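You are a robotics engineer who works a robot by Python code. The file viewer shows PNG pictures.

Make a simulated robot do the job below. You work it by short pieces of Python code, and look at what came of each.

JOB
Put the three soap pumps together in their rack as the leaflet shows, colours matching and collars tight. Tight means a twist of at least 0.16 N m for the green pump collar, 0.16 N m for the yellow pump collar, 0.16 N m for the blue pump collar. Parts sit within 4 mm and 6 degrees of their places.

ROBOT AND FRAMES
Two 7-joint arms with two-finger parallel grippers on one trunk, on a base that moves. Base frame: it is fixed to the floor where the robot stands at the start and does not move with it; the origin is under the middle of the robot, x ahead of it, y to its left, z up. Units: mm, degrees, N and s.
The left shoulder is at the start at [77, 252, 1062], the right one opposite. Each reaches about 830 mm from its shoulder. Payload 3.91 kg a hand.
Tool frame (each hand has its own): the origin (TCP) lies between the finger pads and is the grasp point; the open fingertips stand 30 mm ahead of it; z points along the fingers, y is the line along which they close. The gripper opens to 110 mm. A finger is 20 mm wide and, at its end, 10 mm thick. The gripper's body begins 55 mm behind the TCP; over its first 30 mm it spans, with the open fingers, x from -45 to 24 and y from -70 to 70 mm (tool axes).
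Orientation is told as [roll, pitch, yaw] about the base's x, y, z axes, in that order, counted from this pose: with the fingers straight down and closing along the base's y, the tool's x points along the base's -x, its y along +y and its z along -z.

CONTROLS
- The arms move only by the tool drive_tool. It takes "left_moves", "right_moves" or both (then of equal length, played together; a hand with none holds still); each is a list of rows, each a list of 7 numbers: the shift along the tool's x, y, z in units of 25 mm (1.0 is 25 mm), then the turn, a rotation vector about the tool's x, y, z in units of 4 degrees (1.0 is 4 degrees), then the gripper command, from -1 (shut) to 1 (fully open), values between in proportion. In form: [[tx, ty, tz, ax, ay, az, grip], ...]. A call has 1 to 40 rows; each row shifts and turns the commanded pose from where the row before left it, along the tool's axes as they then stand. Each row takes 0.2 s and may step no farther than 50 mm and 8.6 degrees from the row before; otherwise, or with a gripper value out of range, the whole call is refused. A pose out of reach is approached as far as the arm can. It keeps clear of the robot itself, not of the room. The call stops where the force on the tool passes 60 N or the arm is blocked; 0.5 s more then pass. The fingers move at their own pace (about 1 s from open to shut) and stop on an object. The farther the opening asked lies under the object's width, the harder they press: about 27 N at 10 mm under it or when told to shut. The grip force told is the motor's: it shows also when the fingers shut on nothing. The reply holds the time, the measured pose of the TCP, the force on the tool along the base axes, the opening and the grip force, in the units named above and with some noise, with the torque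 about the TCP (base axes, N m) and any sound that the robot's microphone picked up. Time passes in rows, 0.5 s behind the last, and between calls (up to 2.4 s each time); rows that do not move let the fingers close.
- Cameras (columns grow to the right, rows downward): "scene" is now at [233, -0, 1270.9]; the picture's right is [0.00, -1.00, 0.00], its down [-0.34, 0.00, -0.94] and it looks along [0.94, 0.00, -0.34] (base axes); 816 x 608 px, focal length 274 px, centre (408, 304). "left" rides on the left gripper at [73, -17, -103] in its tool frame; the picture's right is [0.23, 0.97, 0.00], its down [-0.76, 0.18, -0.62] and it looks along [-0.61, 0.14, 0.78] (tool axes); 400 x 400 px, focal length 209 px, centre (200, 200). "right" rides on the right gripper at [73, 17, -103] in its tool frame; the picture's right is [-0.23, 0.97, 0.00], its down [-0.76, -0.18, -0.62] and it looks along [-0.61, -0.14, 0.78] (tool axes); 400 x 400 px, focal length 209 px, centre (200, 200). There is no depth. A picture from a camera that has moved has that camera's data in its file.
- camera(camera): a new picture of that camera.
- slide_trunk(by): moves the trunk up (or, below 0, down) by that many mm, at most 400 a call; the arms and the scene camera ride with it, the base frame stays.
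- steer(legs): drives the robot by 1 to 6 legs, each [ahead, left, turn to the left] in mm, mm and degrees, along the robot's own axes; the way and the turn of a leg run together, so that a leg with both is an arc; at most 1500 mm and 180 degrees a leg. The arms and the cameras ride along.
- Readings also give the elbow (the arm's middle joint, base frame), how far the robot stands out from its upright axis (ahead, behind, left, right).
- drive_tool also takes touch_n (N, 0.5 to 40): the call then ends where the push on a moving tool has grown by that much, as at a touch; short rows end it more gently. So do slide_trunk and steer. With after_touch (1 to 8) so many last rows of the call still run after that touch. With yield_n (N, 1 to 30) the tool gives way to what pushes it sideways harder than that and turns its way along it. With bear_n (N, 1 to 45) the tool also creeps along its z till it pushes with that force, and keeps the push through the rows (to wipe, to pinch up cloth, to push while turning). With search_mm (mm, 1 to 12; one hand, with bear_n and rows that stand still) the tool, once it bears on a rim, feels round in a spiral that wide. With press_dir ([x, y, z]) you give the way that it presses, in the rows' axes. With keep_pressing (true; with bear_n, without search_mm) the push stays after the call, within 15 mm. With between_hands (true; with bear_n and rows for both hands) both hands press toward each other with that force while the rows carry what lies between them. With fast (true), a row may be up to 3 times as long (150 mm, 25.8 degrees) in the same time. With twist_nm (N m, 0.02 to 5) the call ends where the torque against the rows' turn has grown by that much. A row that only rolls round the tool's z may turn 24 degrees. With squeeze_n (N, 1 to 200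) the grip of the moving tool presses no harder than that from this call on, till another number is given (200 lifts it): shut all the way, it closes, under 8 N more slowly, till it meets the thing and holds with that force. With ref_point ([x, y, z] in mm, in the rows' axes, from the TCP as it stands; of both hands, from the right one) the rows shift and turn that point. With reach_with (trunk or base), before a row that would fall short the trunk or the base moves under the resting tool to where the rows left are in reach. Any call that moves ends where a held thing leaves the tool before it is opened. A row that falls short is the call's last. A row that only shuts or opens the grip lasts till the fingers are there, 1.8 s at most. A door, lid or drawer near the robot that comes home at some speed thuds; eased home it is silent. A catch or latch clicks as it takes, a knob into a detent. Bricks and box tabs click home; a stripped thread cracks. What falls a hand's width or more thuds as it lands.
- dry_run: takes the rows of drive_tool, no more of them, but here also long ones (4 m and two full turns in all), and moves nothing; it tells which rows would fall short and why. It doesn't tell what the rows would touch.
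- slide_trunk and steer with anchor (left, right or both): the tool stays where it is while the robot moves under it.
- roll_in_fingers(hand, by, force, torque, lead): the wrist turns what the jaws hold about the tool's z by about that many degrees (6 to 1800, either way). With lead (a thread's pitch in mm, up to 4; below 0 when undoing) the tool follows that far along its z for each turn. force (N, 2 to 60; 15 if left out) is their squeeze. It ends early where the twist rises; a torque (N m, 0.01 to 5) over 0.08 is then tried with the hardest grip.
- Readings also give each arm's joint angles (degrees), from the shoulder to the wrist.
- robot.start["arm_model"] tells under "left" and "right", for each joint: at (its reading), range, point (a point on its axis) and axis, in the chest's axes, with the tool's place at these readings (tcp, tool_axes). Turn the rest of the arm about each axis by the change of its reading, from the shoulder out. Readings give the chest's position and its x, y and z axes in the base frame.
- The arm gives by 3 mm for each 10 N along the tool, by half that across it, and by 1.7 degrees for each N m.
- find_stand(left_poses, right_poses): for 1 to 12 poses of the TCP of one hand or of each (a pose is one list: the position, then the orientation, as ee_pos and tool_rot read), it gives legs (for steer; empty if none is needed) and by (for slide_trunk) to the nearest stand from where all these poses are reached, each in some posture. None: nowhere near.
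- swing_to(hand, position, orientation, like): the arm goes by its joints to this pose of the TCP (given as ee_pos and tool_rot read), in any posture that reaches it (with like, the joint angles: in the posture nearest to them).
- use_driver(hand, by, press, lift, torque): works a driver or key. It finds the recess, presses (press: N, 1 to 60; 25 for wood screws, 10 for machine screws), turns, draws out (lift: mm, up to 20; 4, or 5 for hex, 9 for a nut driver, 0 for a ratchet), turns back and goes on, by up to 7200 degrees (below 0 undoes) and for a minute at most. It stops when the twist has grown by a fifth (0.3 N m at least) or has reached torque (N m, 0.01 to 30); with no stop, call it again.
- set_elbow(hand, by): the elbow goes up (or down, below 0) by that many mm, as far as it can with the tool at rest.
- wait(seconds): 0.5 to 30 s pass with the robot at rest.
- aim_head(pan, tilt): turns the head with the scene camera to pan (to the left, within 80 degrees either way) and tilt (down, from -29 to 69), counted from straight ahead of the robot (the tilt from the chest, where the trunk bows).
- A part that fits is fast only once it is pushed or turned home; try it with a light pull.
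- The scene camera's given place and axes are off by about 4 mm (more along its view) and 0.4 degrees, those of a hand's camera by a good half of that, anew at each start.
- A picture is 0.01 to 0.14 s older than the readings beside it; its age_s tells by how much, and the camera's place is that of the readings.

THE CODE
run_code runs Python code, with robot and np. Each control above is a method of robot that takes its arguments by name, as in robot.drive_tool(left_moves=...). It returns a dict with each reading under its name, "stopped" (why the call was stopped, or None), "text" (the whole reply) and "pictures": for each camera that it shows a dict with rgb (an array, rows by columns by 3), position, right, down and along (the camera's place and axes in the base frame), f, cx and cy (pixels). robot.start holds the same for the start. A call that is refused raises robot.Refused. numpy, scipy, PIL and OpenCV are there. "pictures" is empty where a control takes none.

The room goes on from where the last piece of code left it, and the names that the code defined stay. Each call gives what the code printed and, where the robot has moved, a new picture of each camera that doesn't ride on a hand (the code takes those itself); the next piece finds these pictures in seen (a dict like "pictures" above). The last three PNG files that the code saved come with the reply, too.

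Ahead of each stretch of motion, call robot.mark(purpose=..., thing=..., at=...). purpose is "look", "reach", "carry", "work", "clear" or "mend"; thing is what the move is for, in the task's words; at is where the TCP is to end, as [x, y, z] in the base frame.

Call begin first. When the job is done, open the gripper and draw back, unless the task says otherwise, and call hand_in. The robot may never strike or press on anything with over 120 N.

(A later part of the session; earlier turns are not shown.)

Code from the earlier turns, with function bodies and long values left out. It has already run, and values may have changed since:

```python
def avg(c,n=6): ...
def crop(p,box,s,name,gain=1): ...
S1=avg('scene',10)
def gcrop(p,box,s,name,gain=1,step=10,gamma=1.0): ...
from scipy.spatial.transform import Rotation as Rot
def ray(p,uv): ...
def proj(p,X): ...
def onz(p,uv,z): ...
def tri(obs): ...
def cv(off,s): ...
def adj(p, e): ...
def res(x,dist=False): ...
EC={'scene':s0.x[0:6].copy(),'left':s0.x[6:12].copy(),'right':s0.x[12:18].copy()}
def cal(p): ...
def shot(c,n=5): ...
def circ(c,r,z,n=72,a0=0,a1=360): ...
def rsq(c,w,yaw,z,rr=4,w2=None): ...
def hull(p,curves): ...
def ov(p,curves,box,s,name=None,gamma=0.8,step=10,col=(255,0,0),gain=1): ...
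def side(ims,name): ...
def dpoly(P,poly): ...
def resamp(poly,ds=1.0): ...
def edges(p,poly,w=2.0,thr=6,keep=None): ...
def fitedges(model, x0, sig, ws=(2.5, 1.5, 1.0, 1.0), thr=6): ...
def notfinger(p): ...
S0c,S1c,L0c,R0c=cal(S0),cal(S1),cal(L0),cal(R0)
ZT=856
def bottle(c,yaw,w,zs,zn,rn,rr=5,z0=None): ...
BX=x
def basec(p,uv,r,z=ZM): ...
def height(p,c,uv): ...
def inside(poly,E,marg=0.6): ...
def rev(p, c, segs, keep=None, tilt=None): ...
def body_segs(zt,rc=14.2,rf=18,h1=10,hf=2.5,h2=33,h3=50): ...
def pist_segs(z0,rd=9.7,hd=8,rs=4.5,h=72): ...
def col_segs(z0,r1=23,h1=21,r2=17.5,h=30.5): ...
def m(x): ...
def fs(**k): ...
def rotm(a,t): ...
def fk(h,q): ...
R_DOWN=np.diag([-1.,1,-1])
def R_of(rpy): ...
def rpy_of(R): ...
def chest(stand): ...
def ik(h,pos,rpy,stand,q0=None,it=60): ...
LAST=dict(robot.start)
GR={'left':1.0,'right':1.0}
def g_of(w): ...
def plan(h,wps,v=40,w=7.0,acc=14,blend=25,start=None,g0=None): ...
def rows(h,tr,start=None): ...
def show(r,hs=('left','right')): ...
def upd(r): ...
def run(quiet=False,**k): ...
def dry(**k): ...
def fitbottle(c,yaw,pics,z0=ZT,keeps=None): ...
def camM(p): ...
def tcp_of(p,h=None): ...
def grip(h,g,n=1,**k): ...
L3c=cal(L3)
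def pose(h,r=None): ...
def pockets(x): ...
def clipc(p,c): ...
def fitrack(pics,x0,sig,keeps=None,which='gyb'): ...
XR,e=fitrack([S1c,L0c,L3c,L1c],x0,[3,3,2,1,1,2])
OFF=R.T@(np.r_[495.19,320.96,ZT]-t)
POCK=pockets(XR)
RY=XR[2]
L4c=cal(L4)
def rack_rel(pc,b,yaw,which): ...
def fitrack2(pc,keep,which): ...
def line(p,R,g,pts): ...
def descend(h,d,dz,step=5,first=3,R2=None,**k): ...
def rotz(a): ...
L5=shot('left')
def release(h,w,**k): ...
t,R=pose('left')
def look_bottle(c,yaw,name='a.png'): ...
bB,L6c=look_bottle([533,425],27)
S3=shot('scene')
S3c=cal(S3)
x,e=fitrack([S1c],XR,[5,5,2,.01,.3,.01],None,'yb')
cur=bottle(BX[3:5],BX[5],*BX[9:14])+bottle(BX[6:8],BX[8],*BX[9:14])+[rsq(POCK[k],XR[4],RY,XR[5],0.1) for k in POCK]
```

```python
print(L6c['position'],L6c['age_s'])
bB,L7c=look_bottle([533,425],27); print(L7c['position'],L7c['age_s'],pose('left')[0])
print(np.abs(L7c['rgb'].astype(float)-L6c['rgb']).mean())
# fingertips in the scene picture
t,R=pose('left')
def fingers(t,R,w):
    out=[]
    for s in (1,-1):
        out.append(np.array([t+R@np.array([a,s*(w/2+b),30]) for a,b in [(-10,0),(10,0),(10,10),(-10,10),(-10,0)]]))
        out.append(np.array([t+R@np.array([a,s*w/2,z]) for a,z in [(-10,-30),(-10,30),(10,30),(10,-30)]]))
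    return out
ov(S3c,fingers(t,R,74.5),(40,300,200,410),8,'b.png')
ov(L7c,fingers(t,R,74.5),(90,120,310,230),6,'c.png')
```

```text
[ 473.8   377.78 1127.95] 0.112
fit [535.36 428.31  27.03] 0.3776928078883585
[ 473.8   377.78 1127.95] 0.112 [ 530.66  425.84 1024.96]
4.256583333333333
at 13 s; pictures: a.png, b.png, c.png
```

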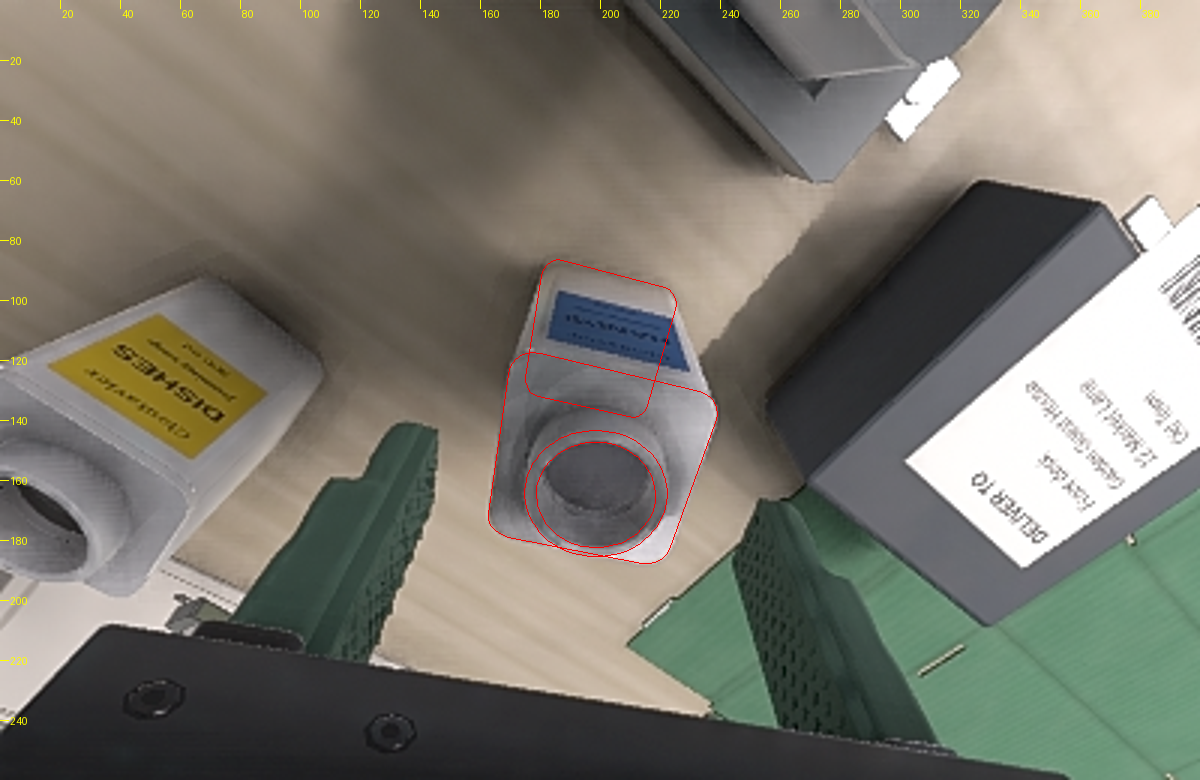

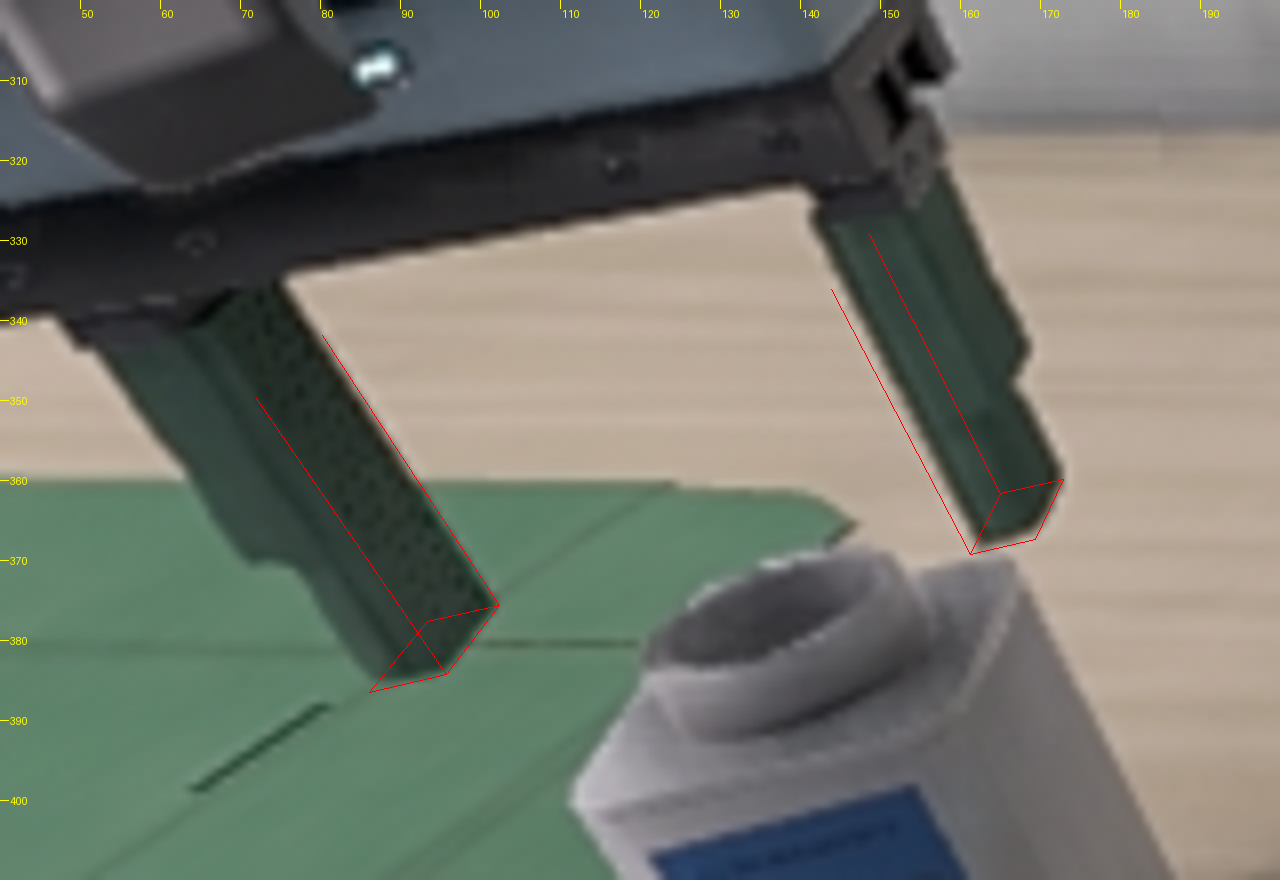

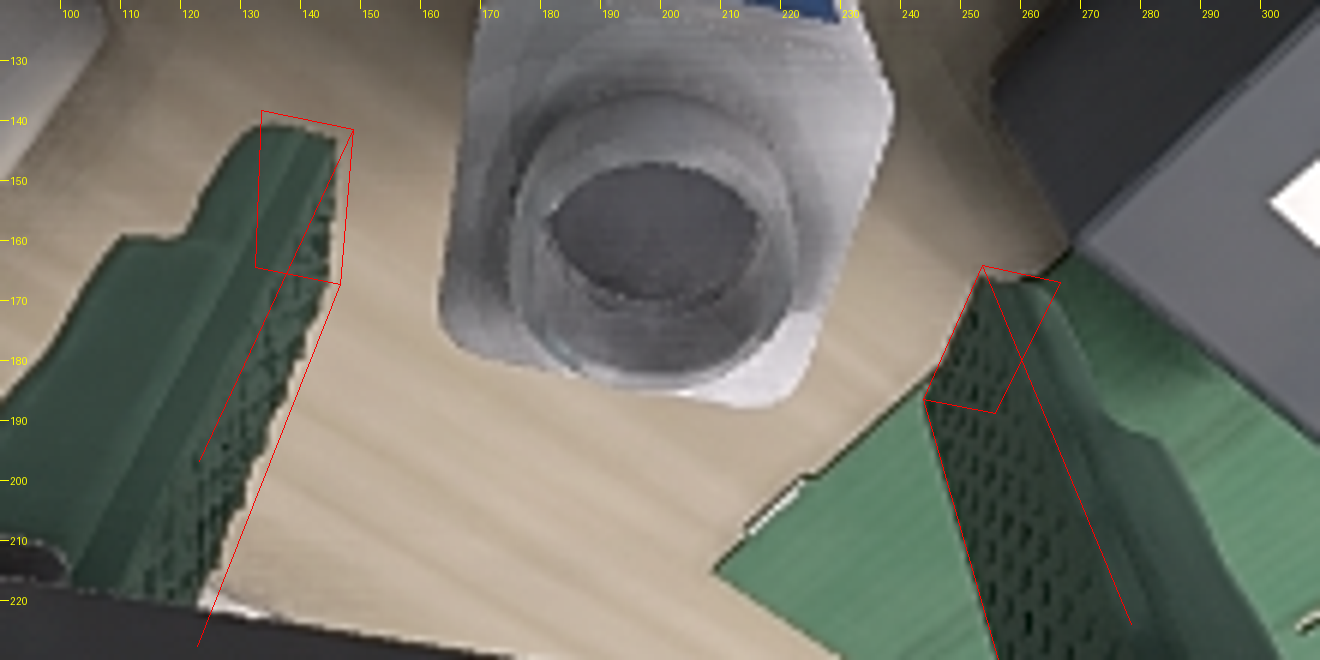

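```python
def take_bottle(x):
    Rt=R_of([0,0,x[2]]); tgt=np.r_[x[:2],957]-Rt@np.array([0.5,-1.0,0]); t,R=pose('left')
    run(left=plan('left',[(np.r_[tgt[:2],t[2]-15],Rt),(tgt,Rt)],blend=10))
    grip('left',-1)
    L=shot('left'); Lc=cal(L); t,R=tcp_of(L)
    xb,e=fitbottle((t+R@np.array([-0.4,-1.2,100]))[:2],rpy_of(R)[2],[Lc],keeps=[lambda E,k=notfinger(Lc):(E[:,1]<195)&k(E)]); print(xb,e)
    OFF=R.T@(np.r_[xb[:2],ZT]-t); dyaw=xb[2]-rpy_of(R)[2]; print(OFF,dyaw)
    ov(Lc,bottle(xb[:2],xb[2],*BX[9:14]),(110,80,300,260),5,'a.png',step=20)
    return OFF,dyaw,Lc
OFF,dyaw,L8c=take_bottle(bB)
```

```text
L t 14.3 [537.6, 430.7, 956.6] [-0.1, 0.0, 27.2] F [-0.1, 0.5, -0.1] T [0.04, 0.01, 0.0] w 74.5 gf 0.0 q [126.5, 62.9, -81.9, 88.4, 91.7, -102.0, 52.9]
   >> None ["left joints allow a turn about the tool's z of: [220.0, -120.0]"]
   err [ 0.69  0.66 -2.68] [-0.1  -0.01 -0.12] rows 5
L t 15.4 [537.8, 429.8, 957.4] [-0.1, 0.0, 27.2] F [0.7, -0.1, -0.3] T [-0.02, 0.0, 0.0] w 55.4 gf 26.6 q [126.6, 62.9, -81.8, 88.4, 91.8, -102.1, 52.9]
   >> None ["left joints allow a turn about the tool's z of: [220.0, -120.0]"]
[538.88 425.55  21.68] 0.3055067911565607
[  1.1   -2.76 100.71] -5.264601044646973
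at 15 s; pictures: scene, a.png
```

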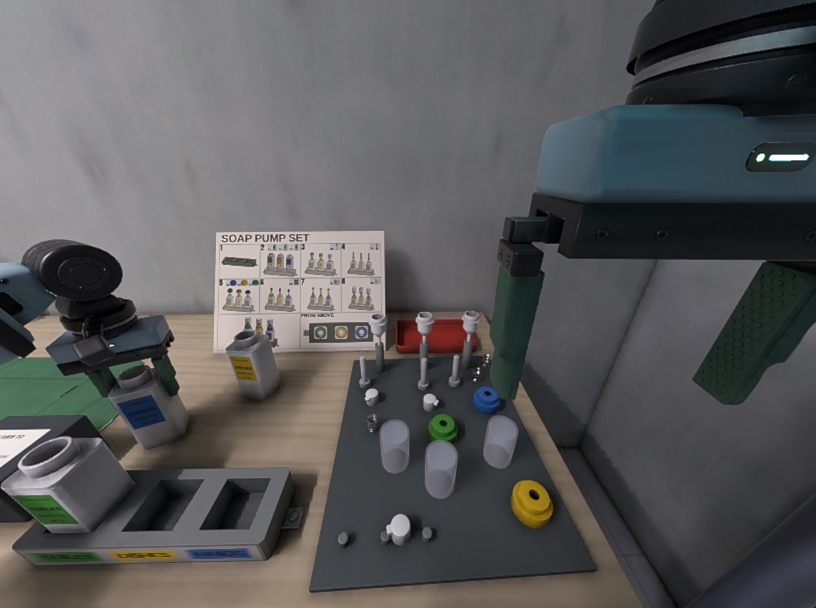

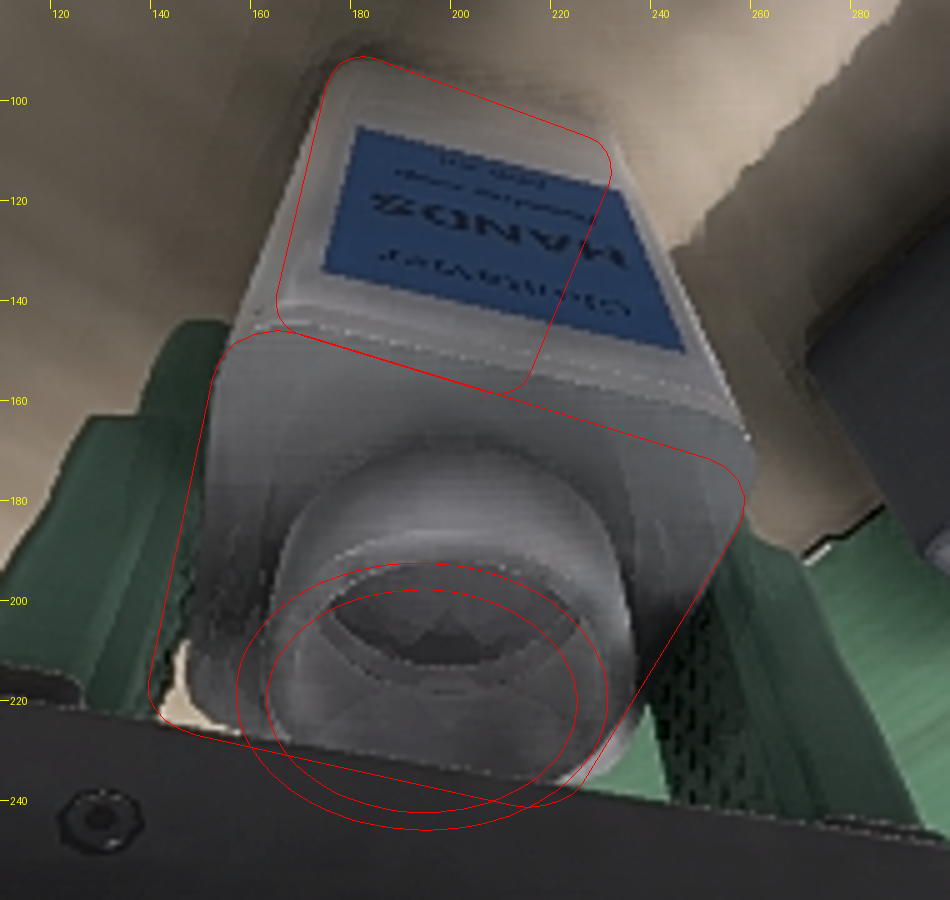

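```python
def label(c,yaw,z0,lw,za,zb,w=None):
    w=BX[9] if w is None else w
    Rz=rotz(yaw); return np.array([np.r_[c[:2],z0]+Rz@np.array([-w/2-0.2,a,b]) for a,b in [(-lw/2,za),(lw/2,za),(lw/2,zb),(-lw/2,zb),(-lw/2,za)]])
# label geometry from the green bottle in L3 and L5-like views
def m(x): return [(L3c,proj(L3c,label([495.19,320.96],-27.39,ZT,*x)),None),(S1c,proj(S1c,label([532.2,425.1],26.9,ZT,*x)),None),(L0c,proj(L0c,label(BX[0:2],BX[2],ZT,*x)),None)]
LB,Es,e=fitedges(m,[42,50,100],[5,8,8],ws=(4,3,2,1,1)); print(LB,e)
def fitlabel(pc,c,yaw,z0):
    x,Es,e=fitedges(lambda x:[(pc,proj(pc,label(x[:2],x[2],x[3],*LB)),None)],[c[0],c[1],yaw,z0],[5,5,3,0.7],ws=(4,3,2,1,1),thr=10); return x,e
for p in (L3c,L4c,L8c):
    t,R=tcp_of({**p,'position':p['position']},'left')
print(fitlabel(L3c,[495.19,320.96],-27.39,ZT))
t,R=pose('left'); c0=t+R@np.array([2.5,-1.2,100.7])
x,e=fitlabel(L8c,c0,rpy_of(R)[2],ZT); print(x,e,t,rpy_of(R))
OFF=R.T@(np.r_[x[:2],x[3]]-t); dyaw=x[2]-rpy_of(R)[2]; print(OFF,dyaw)
side([ov(L8c,bottle(x[:2],x[2],*BX[9:14])+[label(x[:2],x[2],x[3],*LB)],(130,80,280,260),5,None,step=20),ov(L3c,[label([495.19,320.96],-27.39,ZT,*LB)],(130,80,280,260),5,None,step=20)],'a.png')
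```

```text
[39.44 44.65 99.77] 0.2601572186217315
(array([495.13, 321.18, -27.15, 856.37]), np.float64(0.17352588144969952))
[536.21 426.6   27.1  856.12] 0.19030150579716051 [538.4  428.76 956.7 ] [-0.18 -0.04 26.94]
[  3.    -0.61 100.58] 0.15735299890451415
at 15 s; pictures: a.png
```

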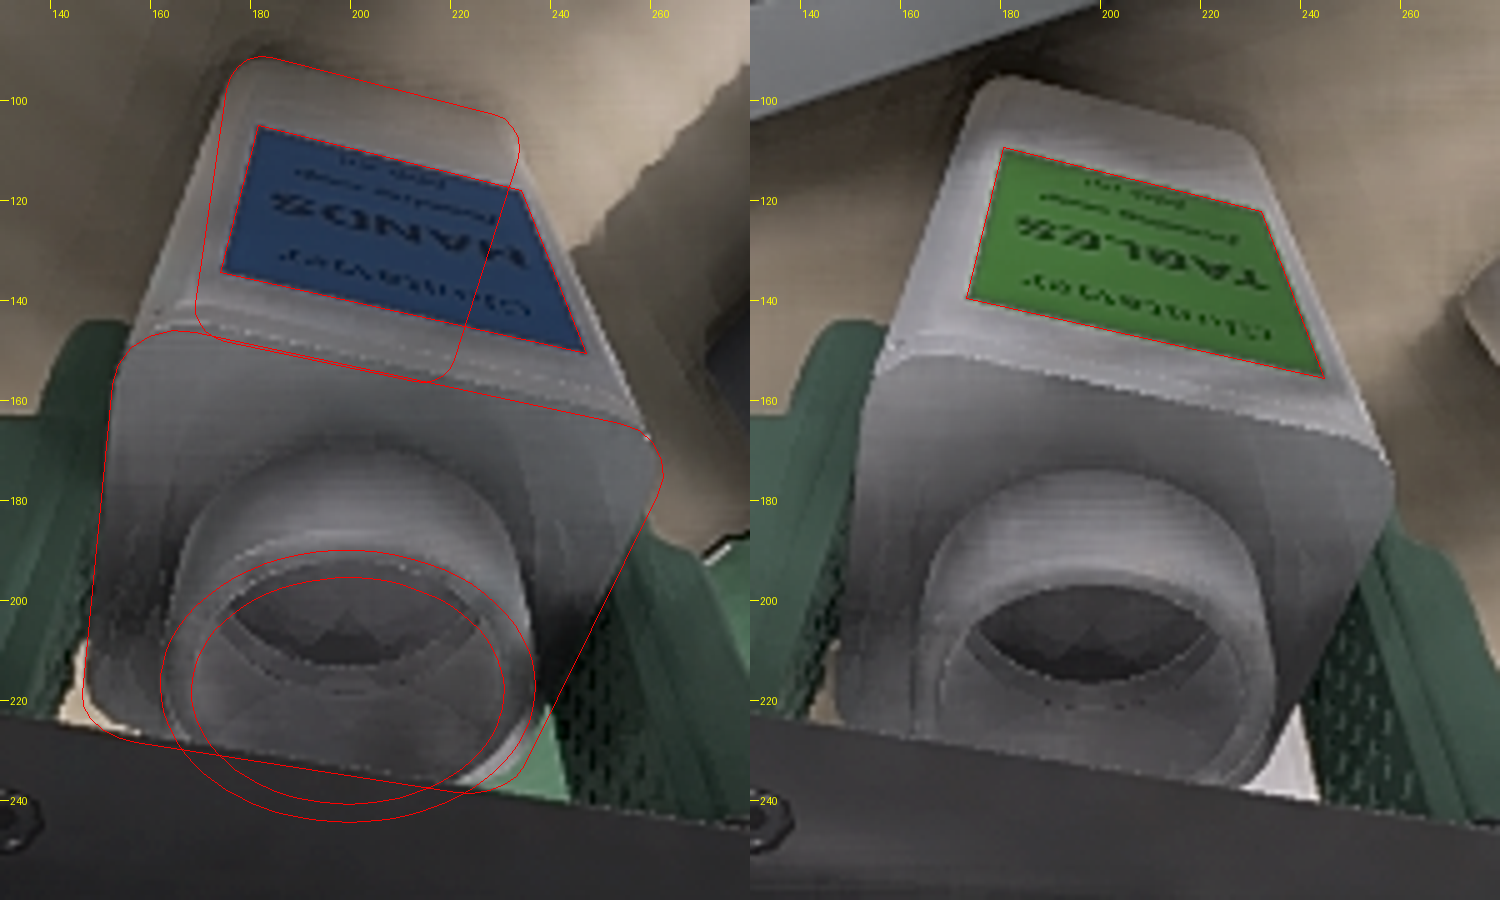

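```python
def hold(tr,n=2): return list(tr)+[tr[-1]]*n
def carry_bottle(key,via,OFF,dyaw):
    t,R=pose('left'); e=rpy_of(R)
    Rt=rotz(RY-dyaw-e[2])@R; tgt=np.r_[POCK[key],898]-Rt@OFF
    robot.mark(purpose='carry',thing={'b':'blue','y':'yellow'}[key]+' bottle',at=list(tgt-[0,0,36]))
    wps=[(t+[0,0,52],R)]+[(np.r_[v,t[2]+54],rotz((RY-dyaw-e[2])*0.6)@R) for v in via]+[(tgt+[0,0,10],Rt),(tgt,Rt)]
    run(left=hold(plan('left',wps,v=38,blend=16)))
    L=shot('left'); Lc=cal(L); t,R=tcp_of(L); b=t+R@OFF; yaw=rpy_of(R)[2]+dyaw
    xb,e=fitlabel(Lc,b,yaw,b[2]); print('bottle',xb,e,b)
    xr,e=rack_rel(Lc,b,yaw,'yb'); print('rack',xr,e,pockets(xr)[key])
    cur=bottle(xb[:2],xb[2],BX[9],BX[10]+b[2]-ZT,BX[11]+b[2]-ZT,*BX[12:14],z0=b[2])[:1]+[rsq(c,xr[4],xr[2],xr[5],0.1) for c in pockets(xr).values()]
    ov(Lc,cur,(60,50,340,230),5,'a.png',step=20)
    print('corr',pockets(xr)[key]-xb[:2],xr[2]-xb[2]); return pockets(xr)[key]-xb[:2],xr[2]-xb[2],Lc
d,da,L9c=carry_bottle('b',[(500,310)],OFF,dyaw)
```

```text
L t 18.4 [412.8, 222.2, 999.1] [0.1, 0.1, 2.6] F [0.0, -0.2, -0.6] T [-0.01, -0.03, 0.0] w 55.4 gf 26.8 q [132.9, 52.3, -78.6, 122.7, 106.6, -103.0, 75.5]
   >> None ["left joints allow a turn about the tool's z of: [250.0, -100.0]"]
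   err [-1.31  0.8  -2.14] [ 0.18 -0.06 -0.06] rows 13
bottle [409.99 220.42   2.61 895.59] 0.20428186923388425 [409.99 220.65 895.85]
rack [406.83 304.98   2.76  87.06  56.8  891.43] 0.18806374393104933 [411.03 218.02]
corr [ 1.03 -2.4 ] 0.15086435752929006
at 18 s; pictures: scene, a.png
```

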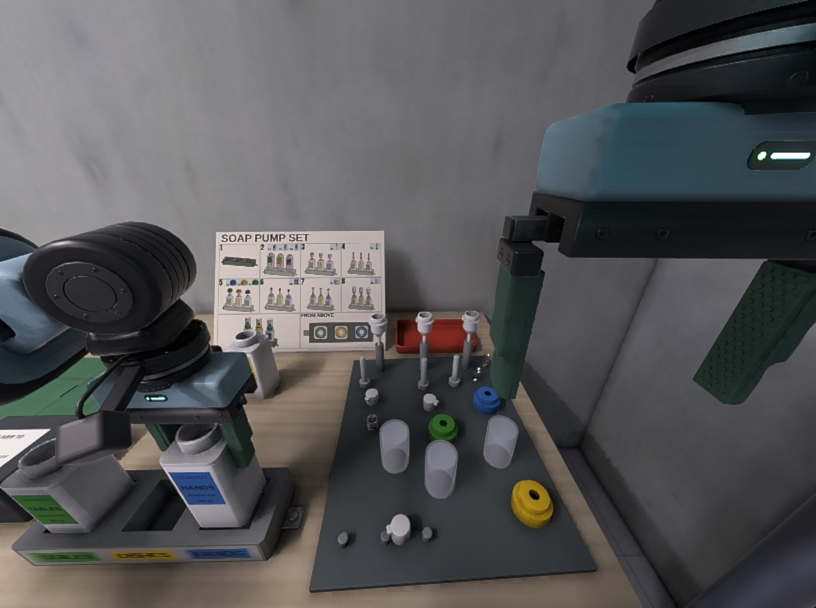

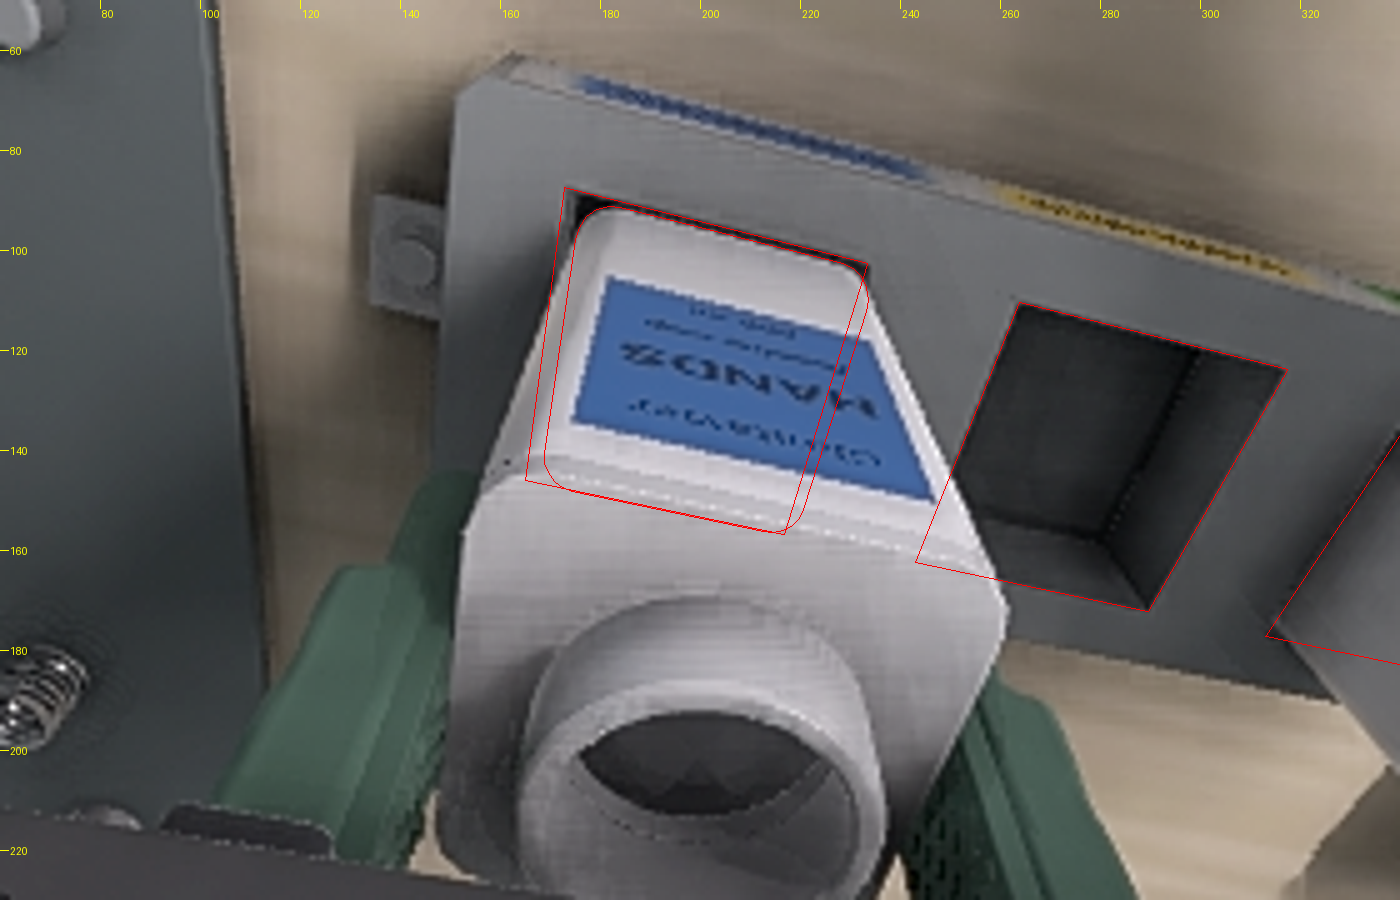

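```python
def rack_rel(pc,b,yaw,which):
    H=hull(pc,bottle(b[:2],yaw,BX[9],BX[10]+b[2]-ZT,BX[11]+b[2]-ZT,*BX[12:14],z0=b[2])); nfk=notfinger(pc)
    k=lambda E:(~inside(H,E,2.0))&nfk(E)&(E[:,1]<205)
    return fitrack([pc],XR,[3,3,2,.01,.1,3],[k],which)
t,R=tcp_of(shot('left',1)); b=t+R@OFF
xr,e=rack_rel(L9c,b,2.6,'yb'); print(xr,e,pockets(xr)['b'],b)
d=pockets(xr)['b']-np.array([409.99,220.45]); print(d)
```

```text
[407.27 305.57   2.77  87.07  57.26 890.13] 0.14216395859410064 [411.47 218.61] [409.99 220.65 895.85]
[ 1.48 -1.84]
at 18 s; pictures: none, as the robot has not moved
```

```python
r=descend('left',[1.4,-1.8],43,first=2,touch_n=9)
L5=shot('left'); gcrop(L5,(60,60,300,260),4,'a.png',step=20)
```

```text
L t 19.6 [413.7, 220.5, 996.7] [0.6, 0.1, 2.7] F [0.3, -0.3, -0.7] T [0.0, -0.02, -0.03] w 55.4 gf 26.8 q [132.7, 51.8, -78.7, 122.7, 106.2, -103.2, 76.0]
   >> stopped in row 3 (left hand): the force on the tool changed by as much as was asked; the commanded pose now lies on the row's line, as far along as the tool got ["left joints allow a turn about the tool's z of: [250.0, -100.0]", "stopped in row 3 (left hand): the force on the tool changed by as much as was asked; the commanded pose now lies on the row's line, as far along as the tool got"]
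   err [-1.86 -0.78 41.83] [0.48 0.19 0.04] rows 10
   sank 1.1678214891016978
at 20 s; pictures: scene, a.png
```

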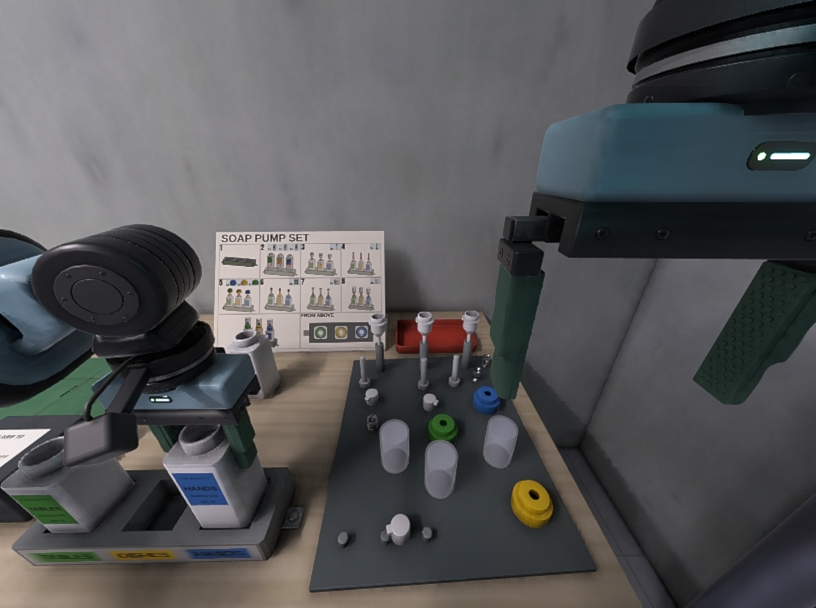

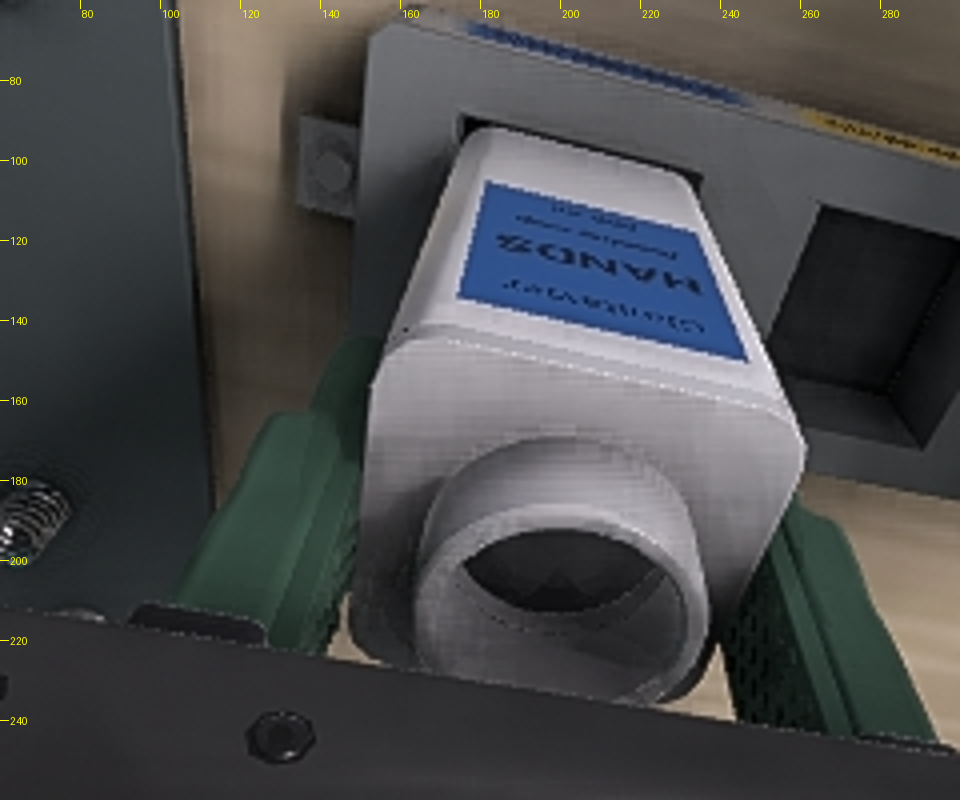

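```python
L10=shot('left',8); Lc=cal(L10); t,R=tcp_of(L10); b=t+R@OFF; print(t,rpy_of(R),b)
def fitlabel6(pc,b,R,dyaw):
    def pts(x):
        Rb=Rot.from_rotvec(np.radians(x[3:6])).as_matrix()@R@R_DOWN.T@rotz(dyaw)
        return (label([0,0],0,0,*LB)-[0,0,70])@Rb.T+b+Rb@[0,0,70]+x[:3],Rb
    x,Es,e=fitedges(lambda x:[(pc,proj(pc,pts(x)[0]),None)],np.zeros(6),[3,3,1,.5,2,.5],ws=(3,2,1,1),thr=10); return x,e
print(fitlabel6(Lc,b,R,dyaw)); 
t9,R9=tcp_of(dict(L9c,**{k:adj(L9c,-EC['left'])[k] for k in ('position','right','down','along')}),'left'); print(fitlabel6(L9c,t9+R9@OFF,R9,dyaw))
xr,e=rack_rel(Lc,b,2.7,'yb'); print(xr,e,pockets(xr)['b'])
Rb=R@R_DOWN.T@rotz(dyaw)
cur=[rsq([0,0],55.4,0,0,BX[13])@Rb.T+b]+[rsq(c,xr[4],xr[2],xr[5],0.1) for c in pockets(xr).values()]
side([ov(Lc,cur,(160,80,245,135),9,None),gcrop(Lc,(160,80,245,135),9,None)],'a.png')
S4=shot('scene');S4c=cal(S4); xs,e=fitrack([S4c],XR,[5,5,2,.01,.1,.01],[lambda E:(E[:,0]<170)|(E[:,1]>526)],'yb'); print(xs,e)
print(fitlabel(S4c,b,2.7,b[2]))
gcrop(S4,(150,440,290,550),9,'b.png')
```

```text
[412.32 218.81 995.27] [0.49 0.07 2.52] [409.19 218.92 894.69]
(array([ 0.16, -0.25,  0.35,  0.03, -0.12, -0.08]), np.float64(0.16971353991527724))
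(array([ 0.15, -0.26,  0.35,  0.03, -0.12, -0.1 ]), np.float64(0.17018888385325623))
[406.41 305.42   2.76  87.07  57.37 890.28] 0.1489595941435584 [410.59 218.45]
[407.17 306.83   2.6   87.07  57.37 891.44] 0.14799650542929105
(array([408.  , 218.01,   4.43, 900.58]), np.float64(0.3975825239276563))
at 20 s; pictures: a.png, b.png
```

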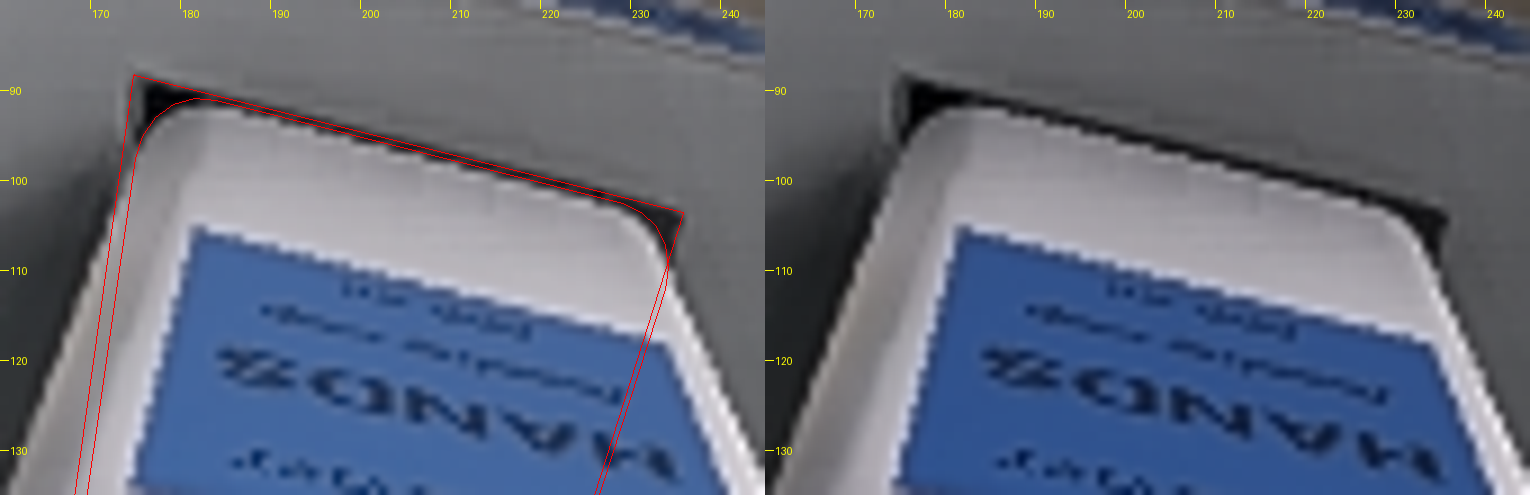

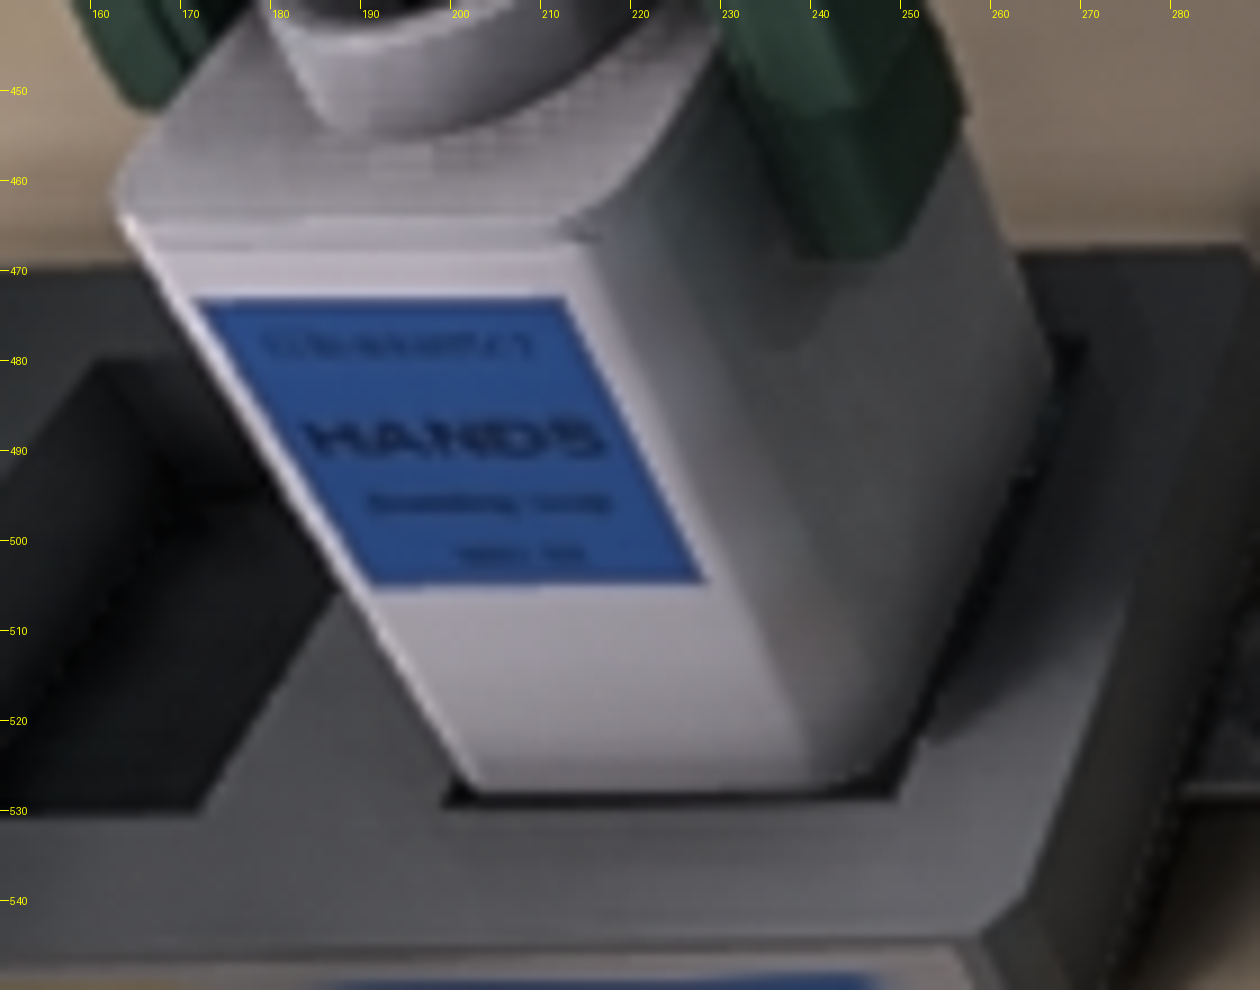

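```python
t,R=pose('left'); b=t+R@OFF
R2=rotm([1,0,0],np.radians(-0.5))@R; t2=b+[0.6,-0.3,-1.0]-R2@OFF
r=run(left=[(t2,R2,-1)])
r=upd(robot.drive_tool(left_moves=[[0,0,0,0,0,0,-1]]*3,bear_n=8,search_mm=3)); show(r,['left'])
t,R=pose('left'); print(t+R@OFF)
L5=shot('left'); gcrop(L5,(60,60,300,260),4,'a.png',step=20)
```

```text
L t 20.1 [413.2, 220.0, 995.0] [-0.3, 0.0, 2.8] F [-0.2, 0.9, -0.7] T [0.06, 0.0, 0.03] w 55.4 gf 27.1 q [132.3, 52.3, -78.5, 122.8, 106.2, -102.5, 75.7]
   >> None ["left joints allow a turn about the tool's z of: [250.0, -100.0]"]
   err [ 1.39  0.67 -0.67] [-0.38 -0.11  0.03] rows 1
L t 39.1 [415.9, 222.6, 963.1] [-0.8, 0.2, 2.4] F [-1.3, -5.4, 7.3] T [-0.1, -0.06, 0.34] w 55.4 gf 27.0 q [126.4, 53.6, -77.6, 124.3, 101.6, -100.8, 74.6]
   >> None ["left joints allow a turn about the tool's z of: [240.0, -100.0]", 'the left tool went since the first touch: [2.0, 2.5, 0.5]']
[412.38 218.58 862.9 ]
at 39 s; pictures: scene, a.png
```

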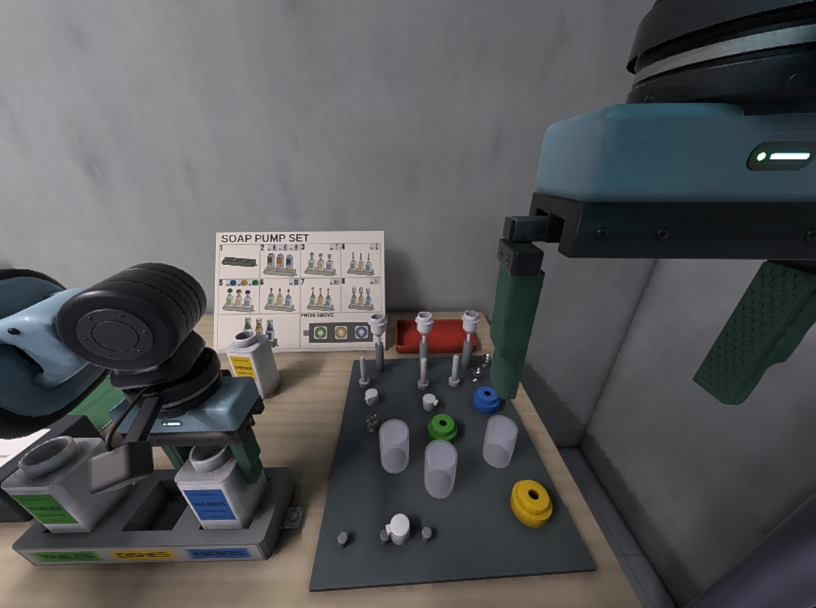

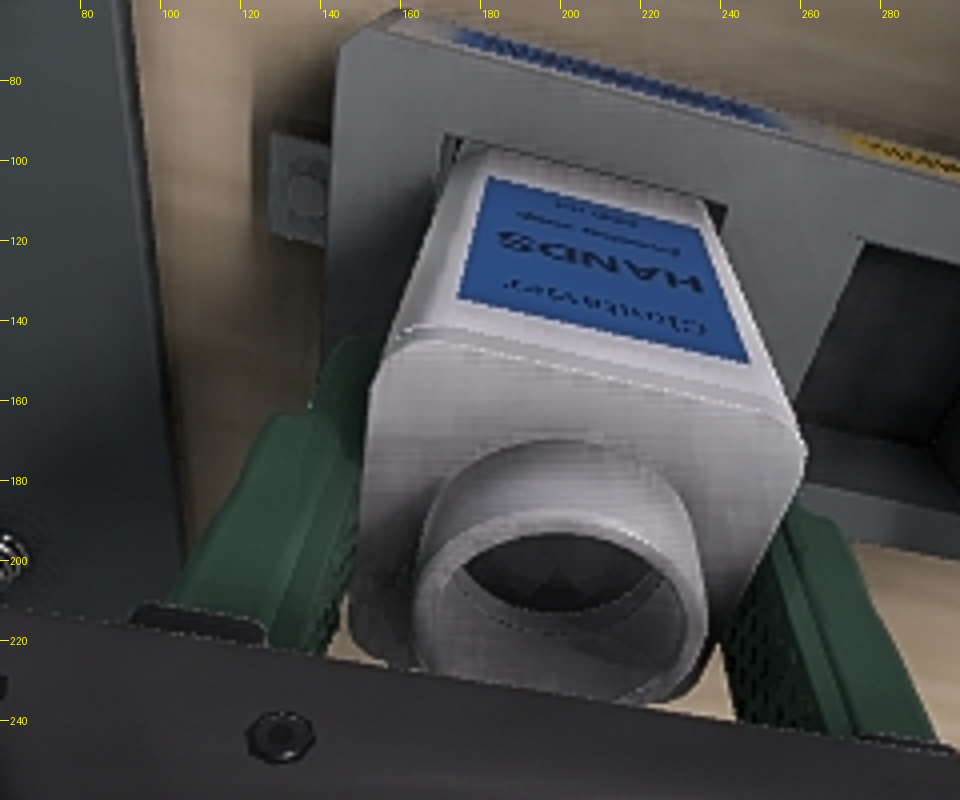

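```python
robot.mark(purpose='clear',thing='blue bottle',at=[440,225,1020])
release('left',74)
robot.mark(purpose='reach',thing='yellow bottle',at=[638,314,957])
t,R=pose('left')
r=run(left=hold(plan('left',[(t+[25,1,55],R),([638,314,1025],[0,0,-4.5])],blend=20),1))
yB,L11c=look_bottle([638,314],-4.5); print(fitlabel(L11c,yB[:2],yB[2],ZT),pose('left')[0])
```

```text
L t 42.8 [637.7, 316.8, 1021.5] [0.3, 0.5, -4.0] F [-0.5, 0.3, -1.2] T [-0.03, 0.05, -0.02] w 74.5 gf 0.1 q [136.8, 34.7, -88.0, 59.2, 95.0, -105.3, 21.3]
   >> None ["left joints allow a turn about the tool's z of: [190.0, -150.0]"]
   err [-0.1   3.61 -3.98] [0.32 0.58 0.37] rows 11
fit [640.66 315.94  -4.51] 0.4505939119911282
(array([641.48, 316.09,  -4.29, 855.8 ]), np.float64(0.2514151455843454)) [ 637.9   317.61 1021.02]
at 43 s; pictures: scene, a.png
```

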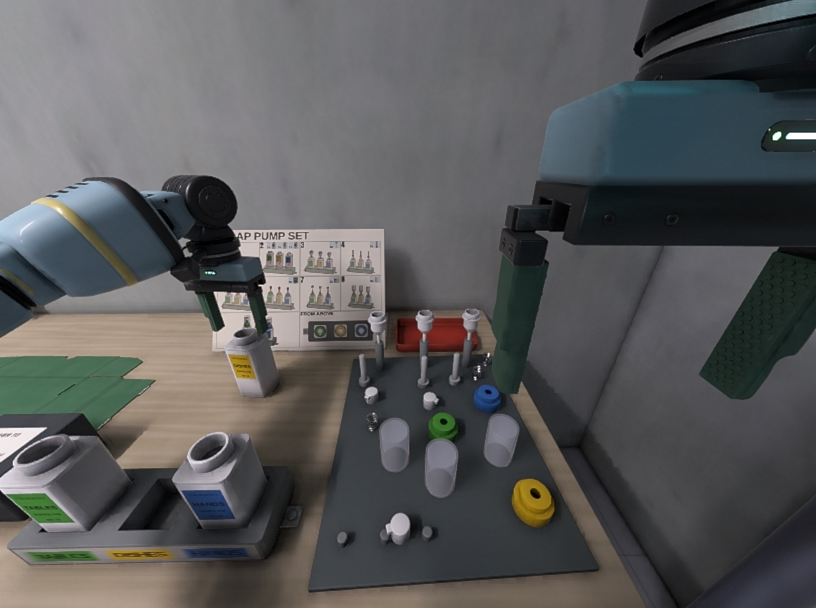

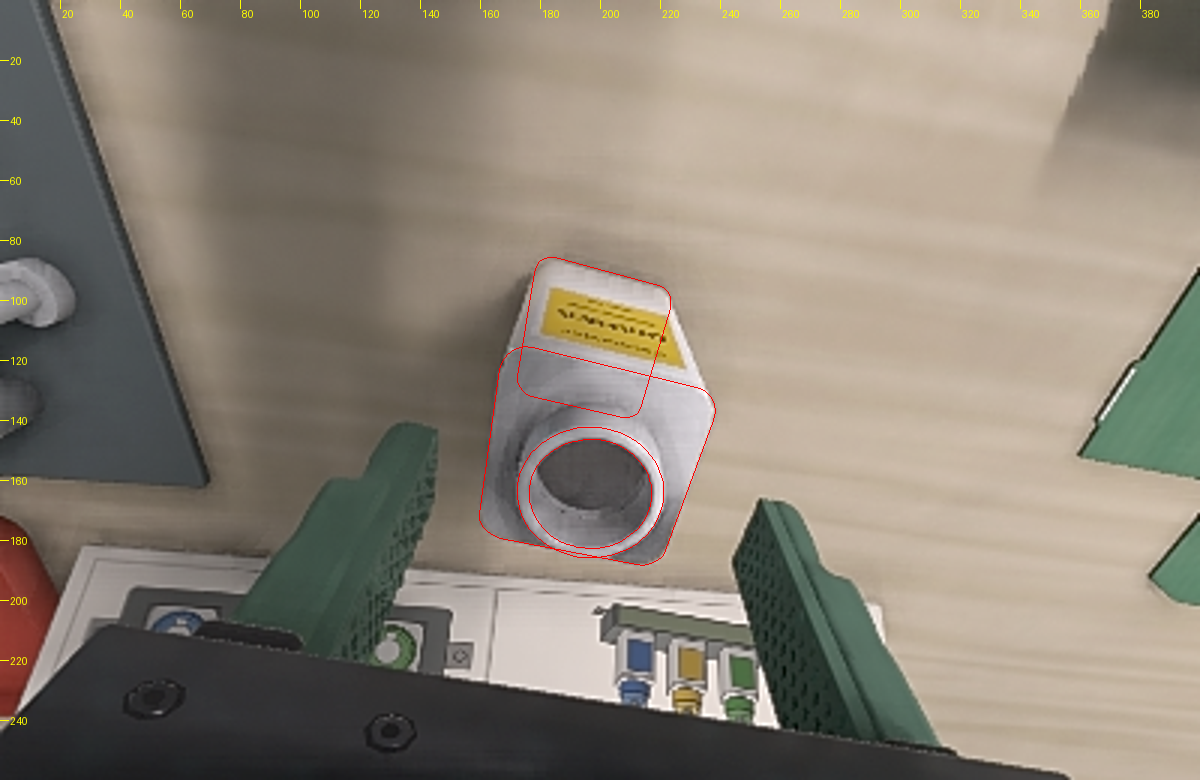

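```python
x=np.array([641.0,316.0,-4.4]); t,R=pose('left')
Rt=rotz(x[2]-rpy_of(R)[2])@Rot.from_euler('xy',[-0.3,-0.5],degrees=True).as_matrix()@R; tgt=np.r_[x[:2],957]-Rt@np.array([0,-1.0,0])
run(left=plan('left',[(np.r_[tgt[:2],t[2]-15],Rt),(tgt,Rt)],blend=10))
grip('left',-1)
L=shot('left'); Lc=cal(L); t,R=tcp_of(L)
xb,e=fitlabel(Lc,t+R@np.array([0,-1,100.7]),rpy_of(R)[2],ZT); print(xb,e)
OFF=R.T@(np.r_[xb[:2],xb[3]]-t); dyaw=xb[2]-rpy_of(R)[2]; print(OFF,dyaw)
ov(Lc,bottle(xb[:2],xb[2],*BX[9:14])+[label(xb[:2],xb[2],xb[3],*LB)],(130,80,280,260),4,'b.png',step=20)
assert e<0.3 and abs(dyaw)<1 and 54<LAST['left_width']<57
def rd(h): return pose(h,LAST)
t,R=rd('left'); e=rpy_of(R)
Rt=rotz(RY-dyaw-e[2])@R; tgt=np.r_[POCK['y'],898]-Rt@OFF
robot.mark(purpose='carry',thing='yellow bottle',at=list(tgt-[0,0,36]))
run(left=hold(plan('left',[(t+[-5,0,52],R),(np.r_[tgt[:2]+[85,4],t[2]+54],Rt),(tgt+[0,0,10],Rt),(tgt,Rt)],v=38,blend=16,start=(t,R))))
L=shot('left'); L12c=Lc=cal(L); t,R=tcp_of(L); b=t+R@OFF; yaw=rpy_of(R)[2]+dyaw
xb,e=fitlabel(Lc,b,yaw,b[2]); print('bottle',xb,e,b)
cur=bottle(xb[:2],xb[2],BX[9],BX[10]+b[2]-ZT,BX[11]+b[2]-ZT,*BX[12:14],z0=b[2])[:1]+[rsq(c,XR[4],XR[2],XR[5],0.1) for c in pockets(XR).values()]
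ov(Lc,cur,(60,50,340,230),5,'a.png',step=20)
```

```text
L t 44.2 [640.7, 317.1, 957.0] [0.4, -0.1, -4.6] F [0.2, -0.7, 0.0] T [0.03, 0.01, 0.01] w 74.5 gf 0.1 q [130.3, 37.2, -87.7, 64.4, 92.2, -99.1, 23.0]
   >> None ["left joints allow a turn about the tool's z of: [190.0, -150.0]"]
   err [-0.98 -0.79 -1.25] [ 0.35 -0.21 -0.26] rows 5
L t 45.2 [640.7, 317.1, 956.9] [0.4, -0.1, -4.6] F [0.0, -0.2, 0.0] T [0.02, 0.01, -0.01] w 55.3 gf 26.7 q [130.3, 37.2, -87.7, 64.4, 92.2, -99.1, 23.0]
   >> None ["left joints allow a turn about the tool's z of: [190.0, -150.0]"]
[640.   315.32  -4.72 855.03] 0.16443418042823918
[  0.22  -1.54 100.71] -0.03861465333796854
L t 47.9 [406.4, 306.6, 999.9] [0.6, 0.1, 3.0] F [-0.1, 1.0, 0.4] T [0.03, -0.02, 0.05] w 55.3 gf 26.5 q [137.8, 66.2, -82.7, 122.8, 107.0, -104.8, 62.1]
   >> None ["left joints allow a turn about the tool's z of: [230.0, -110.0]"]
   err [ 1.15 -0.96  0.2 ] [0.07 0.12 0.18] rows 13
bottle [408.13 305.5    2.83 898.73] 0.16953839124705472 [408.06 305.67 898.2 ]
at 48 s; pictures: scene, b.png, a.png
```

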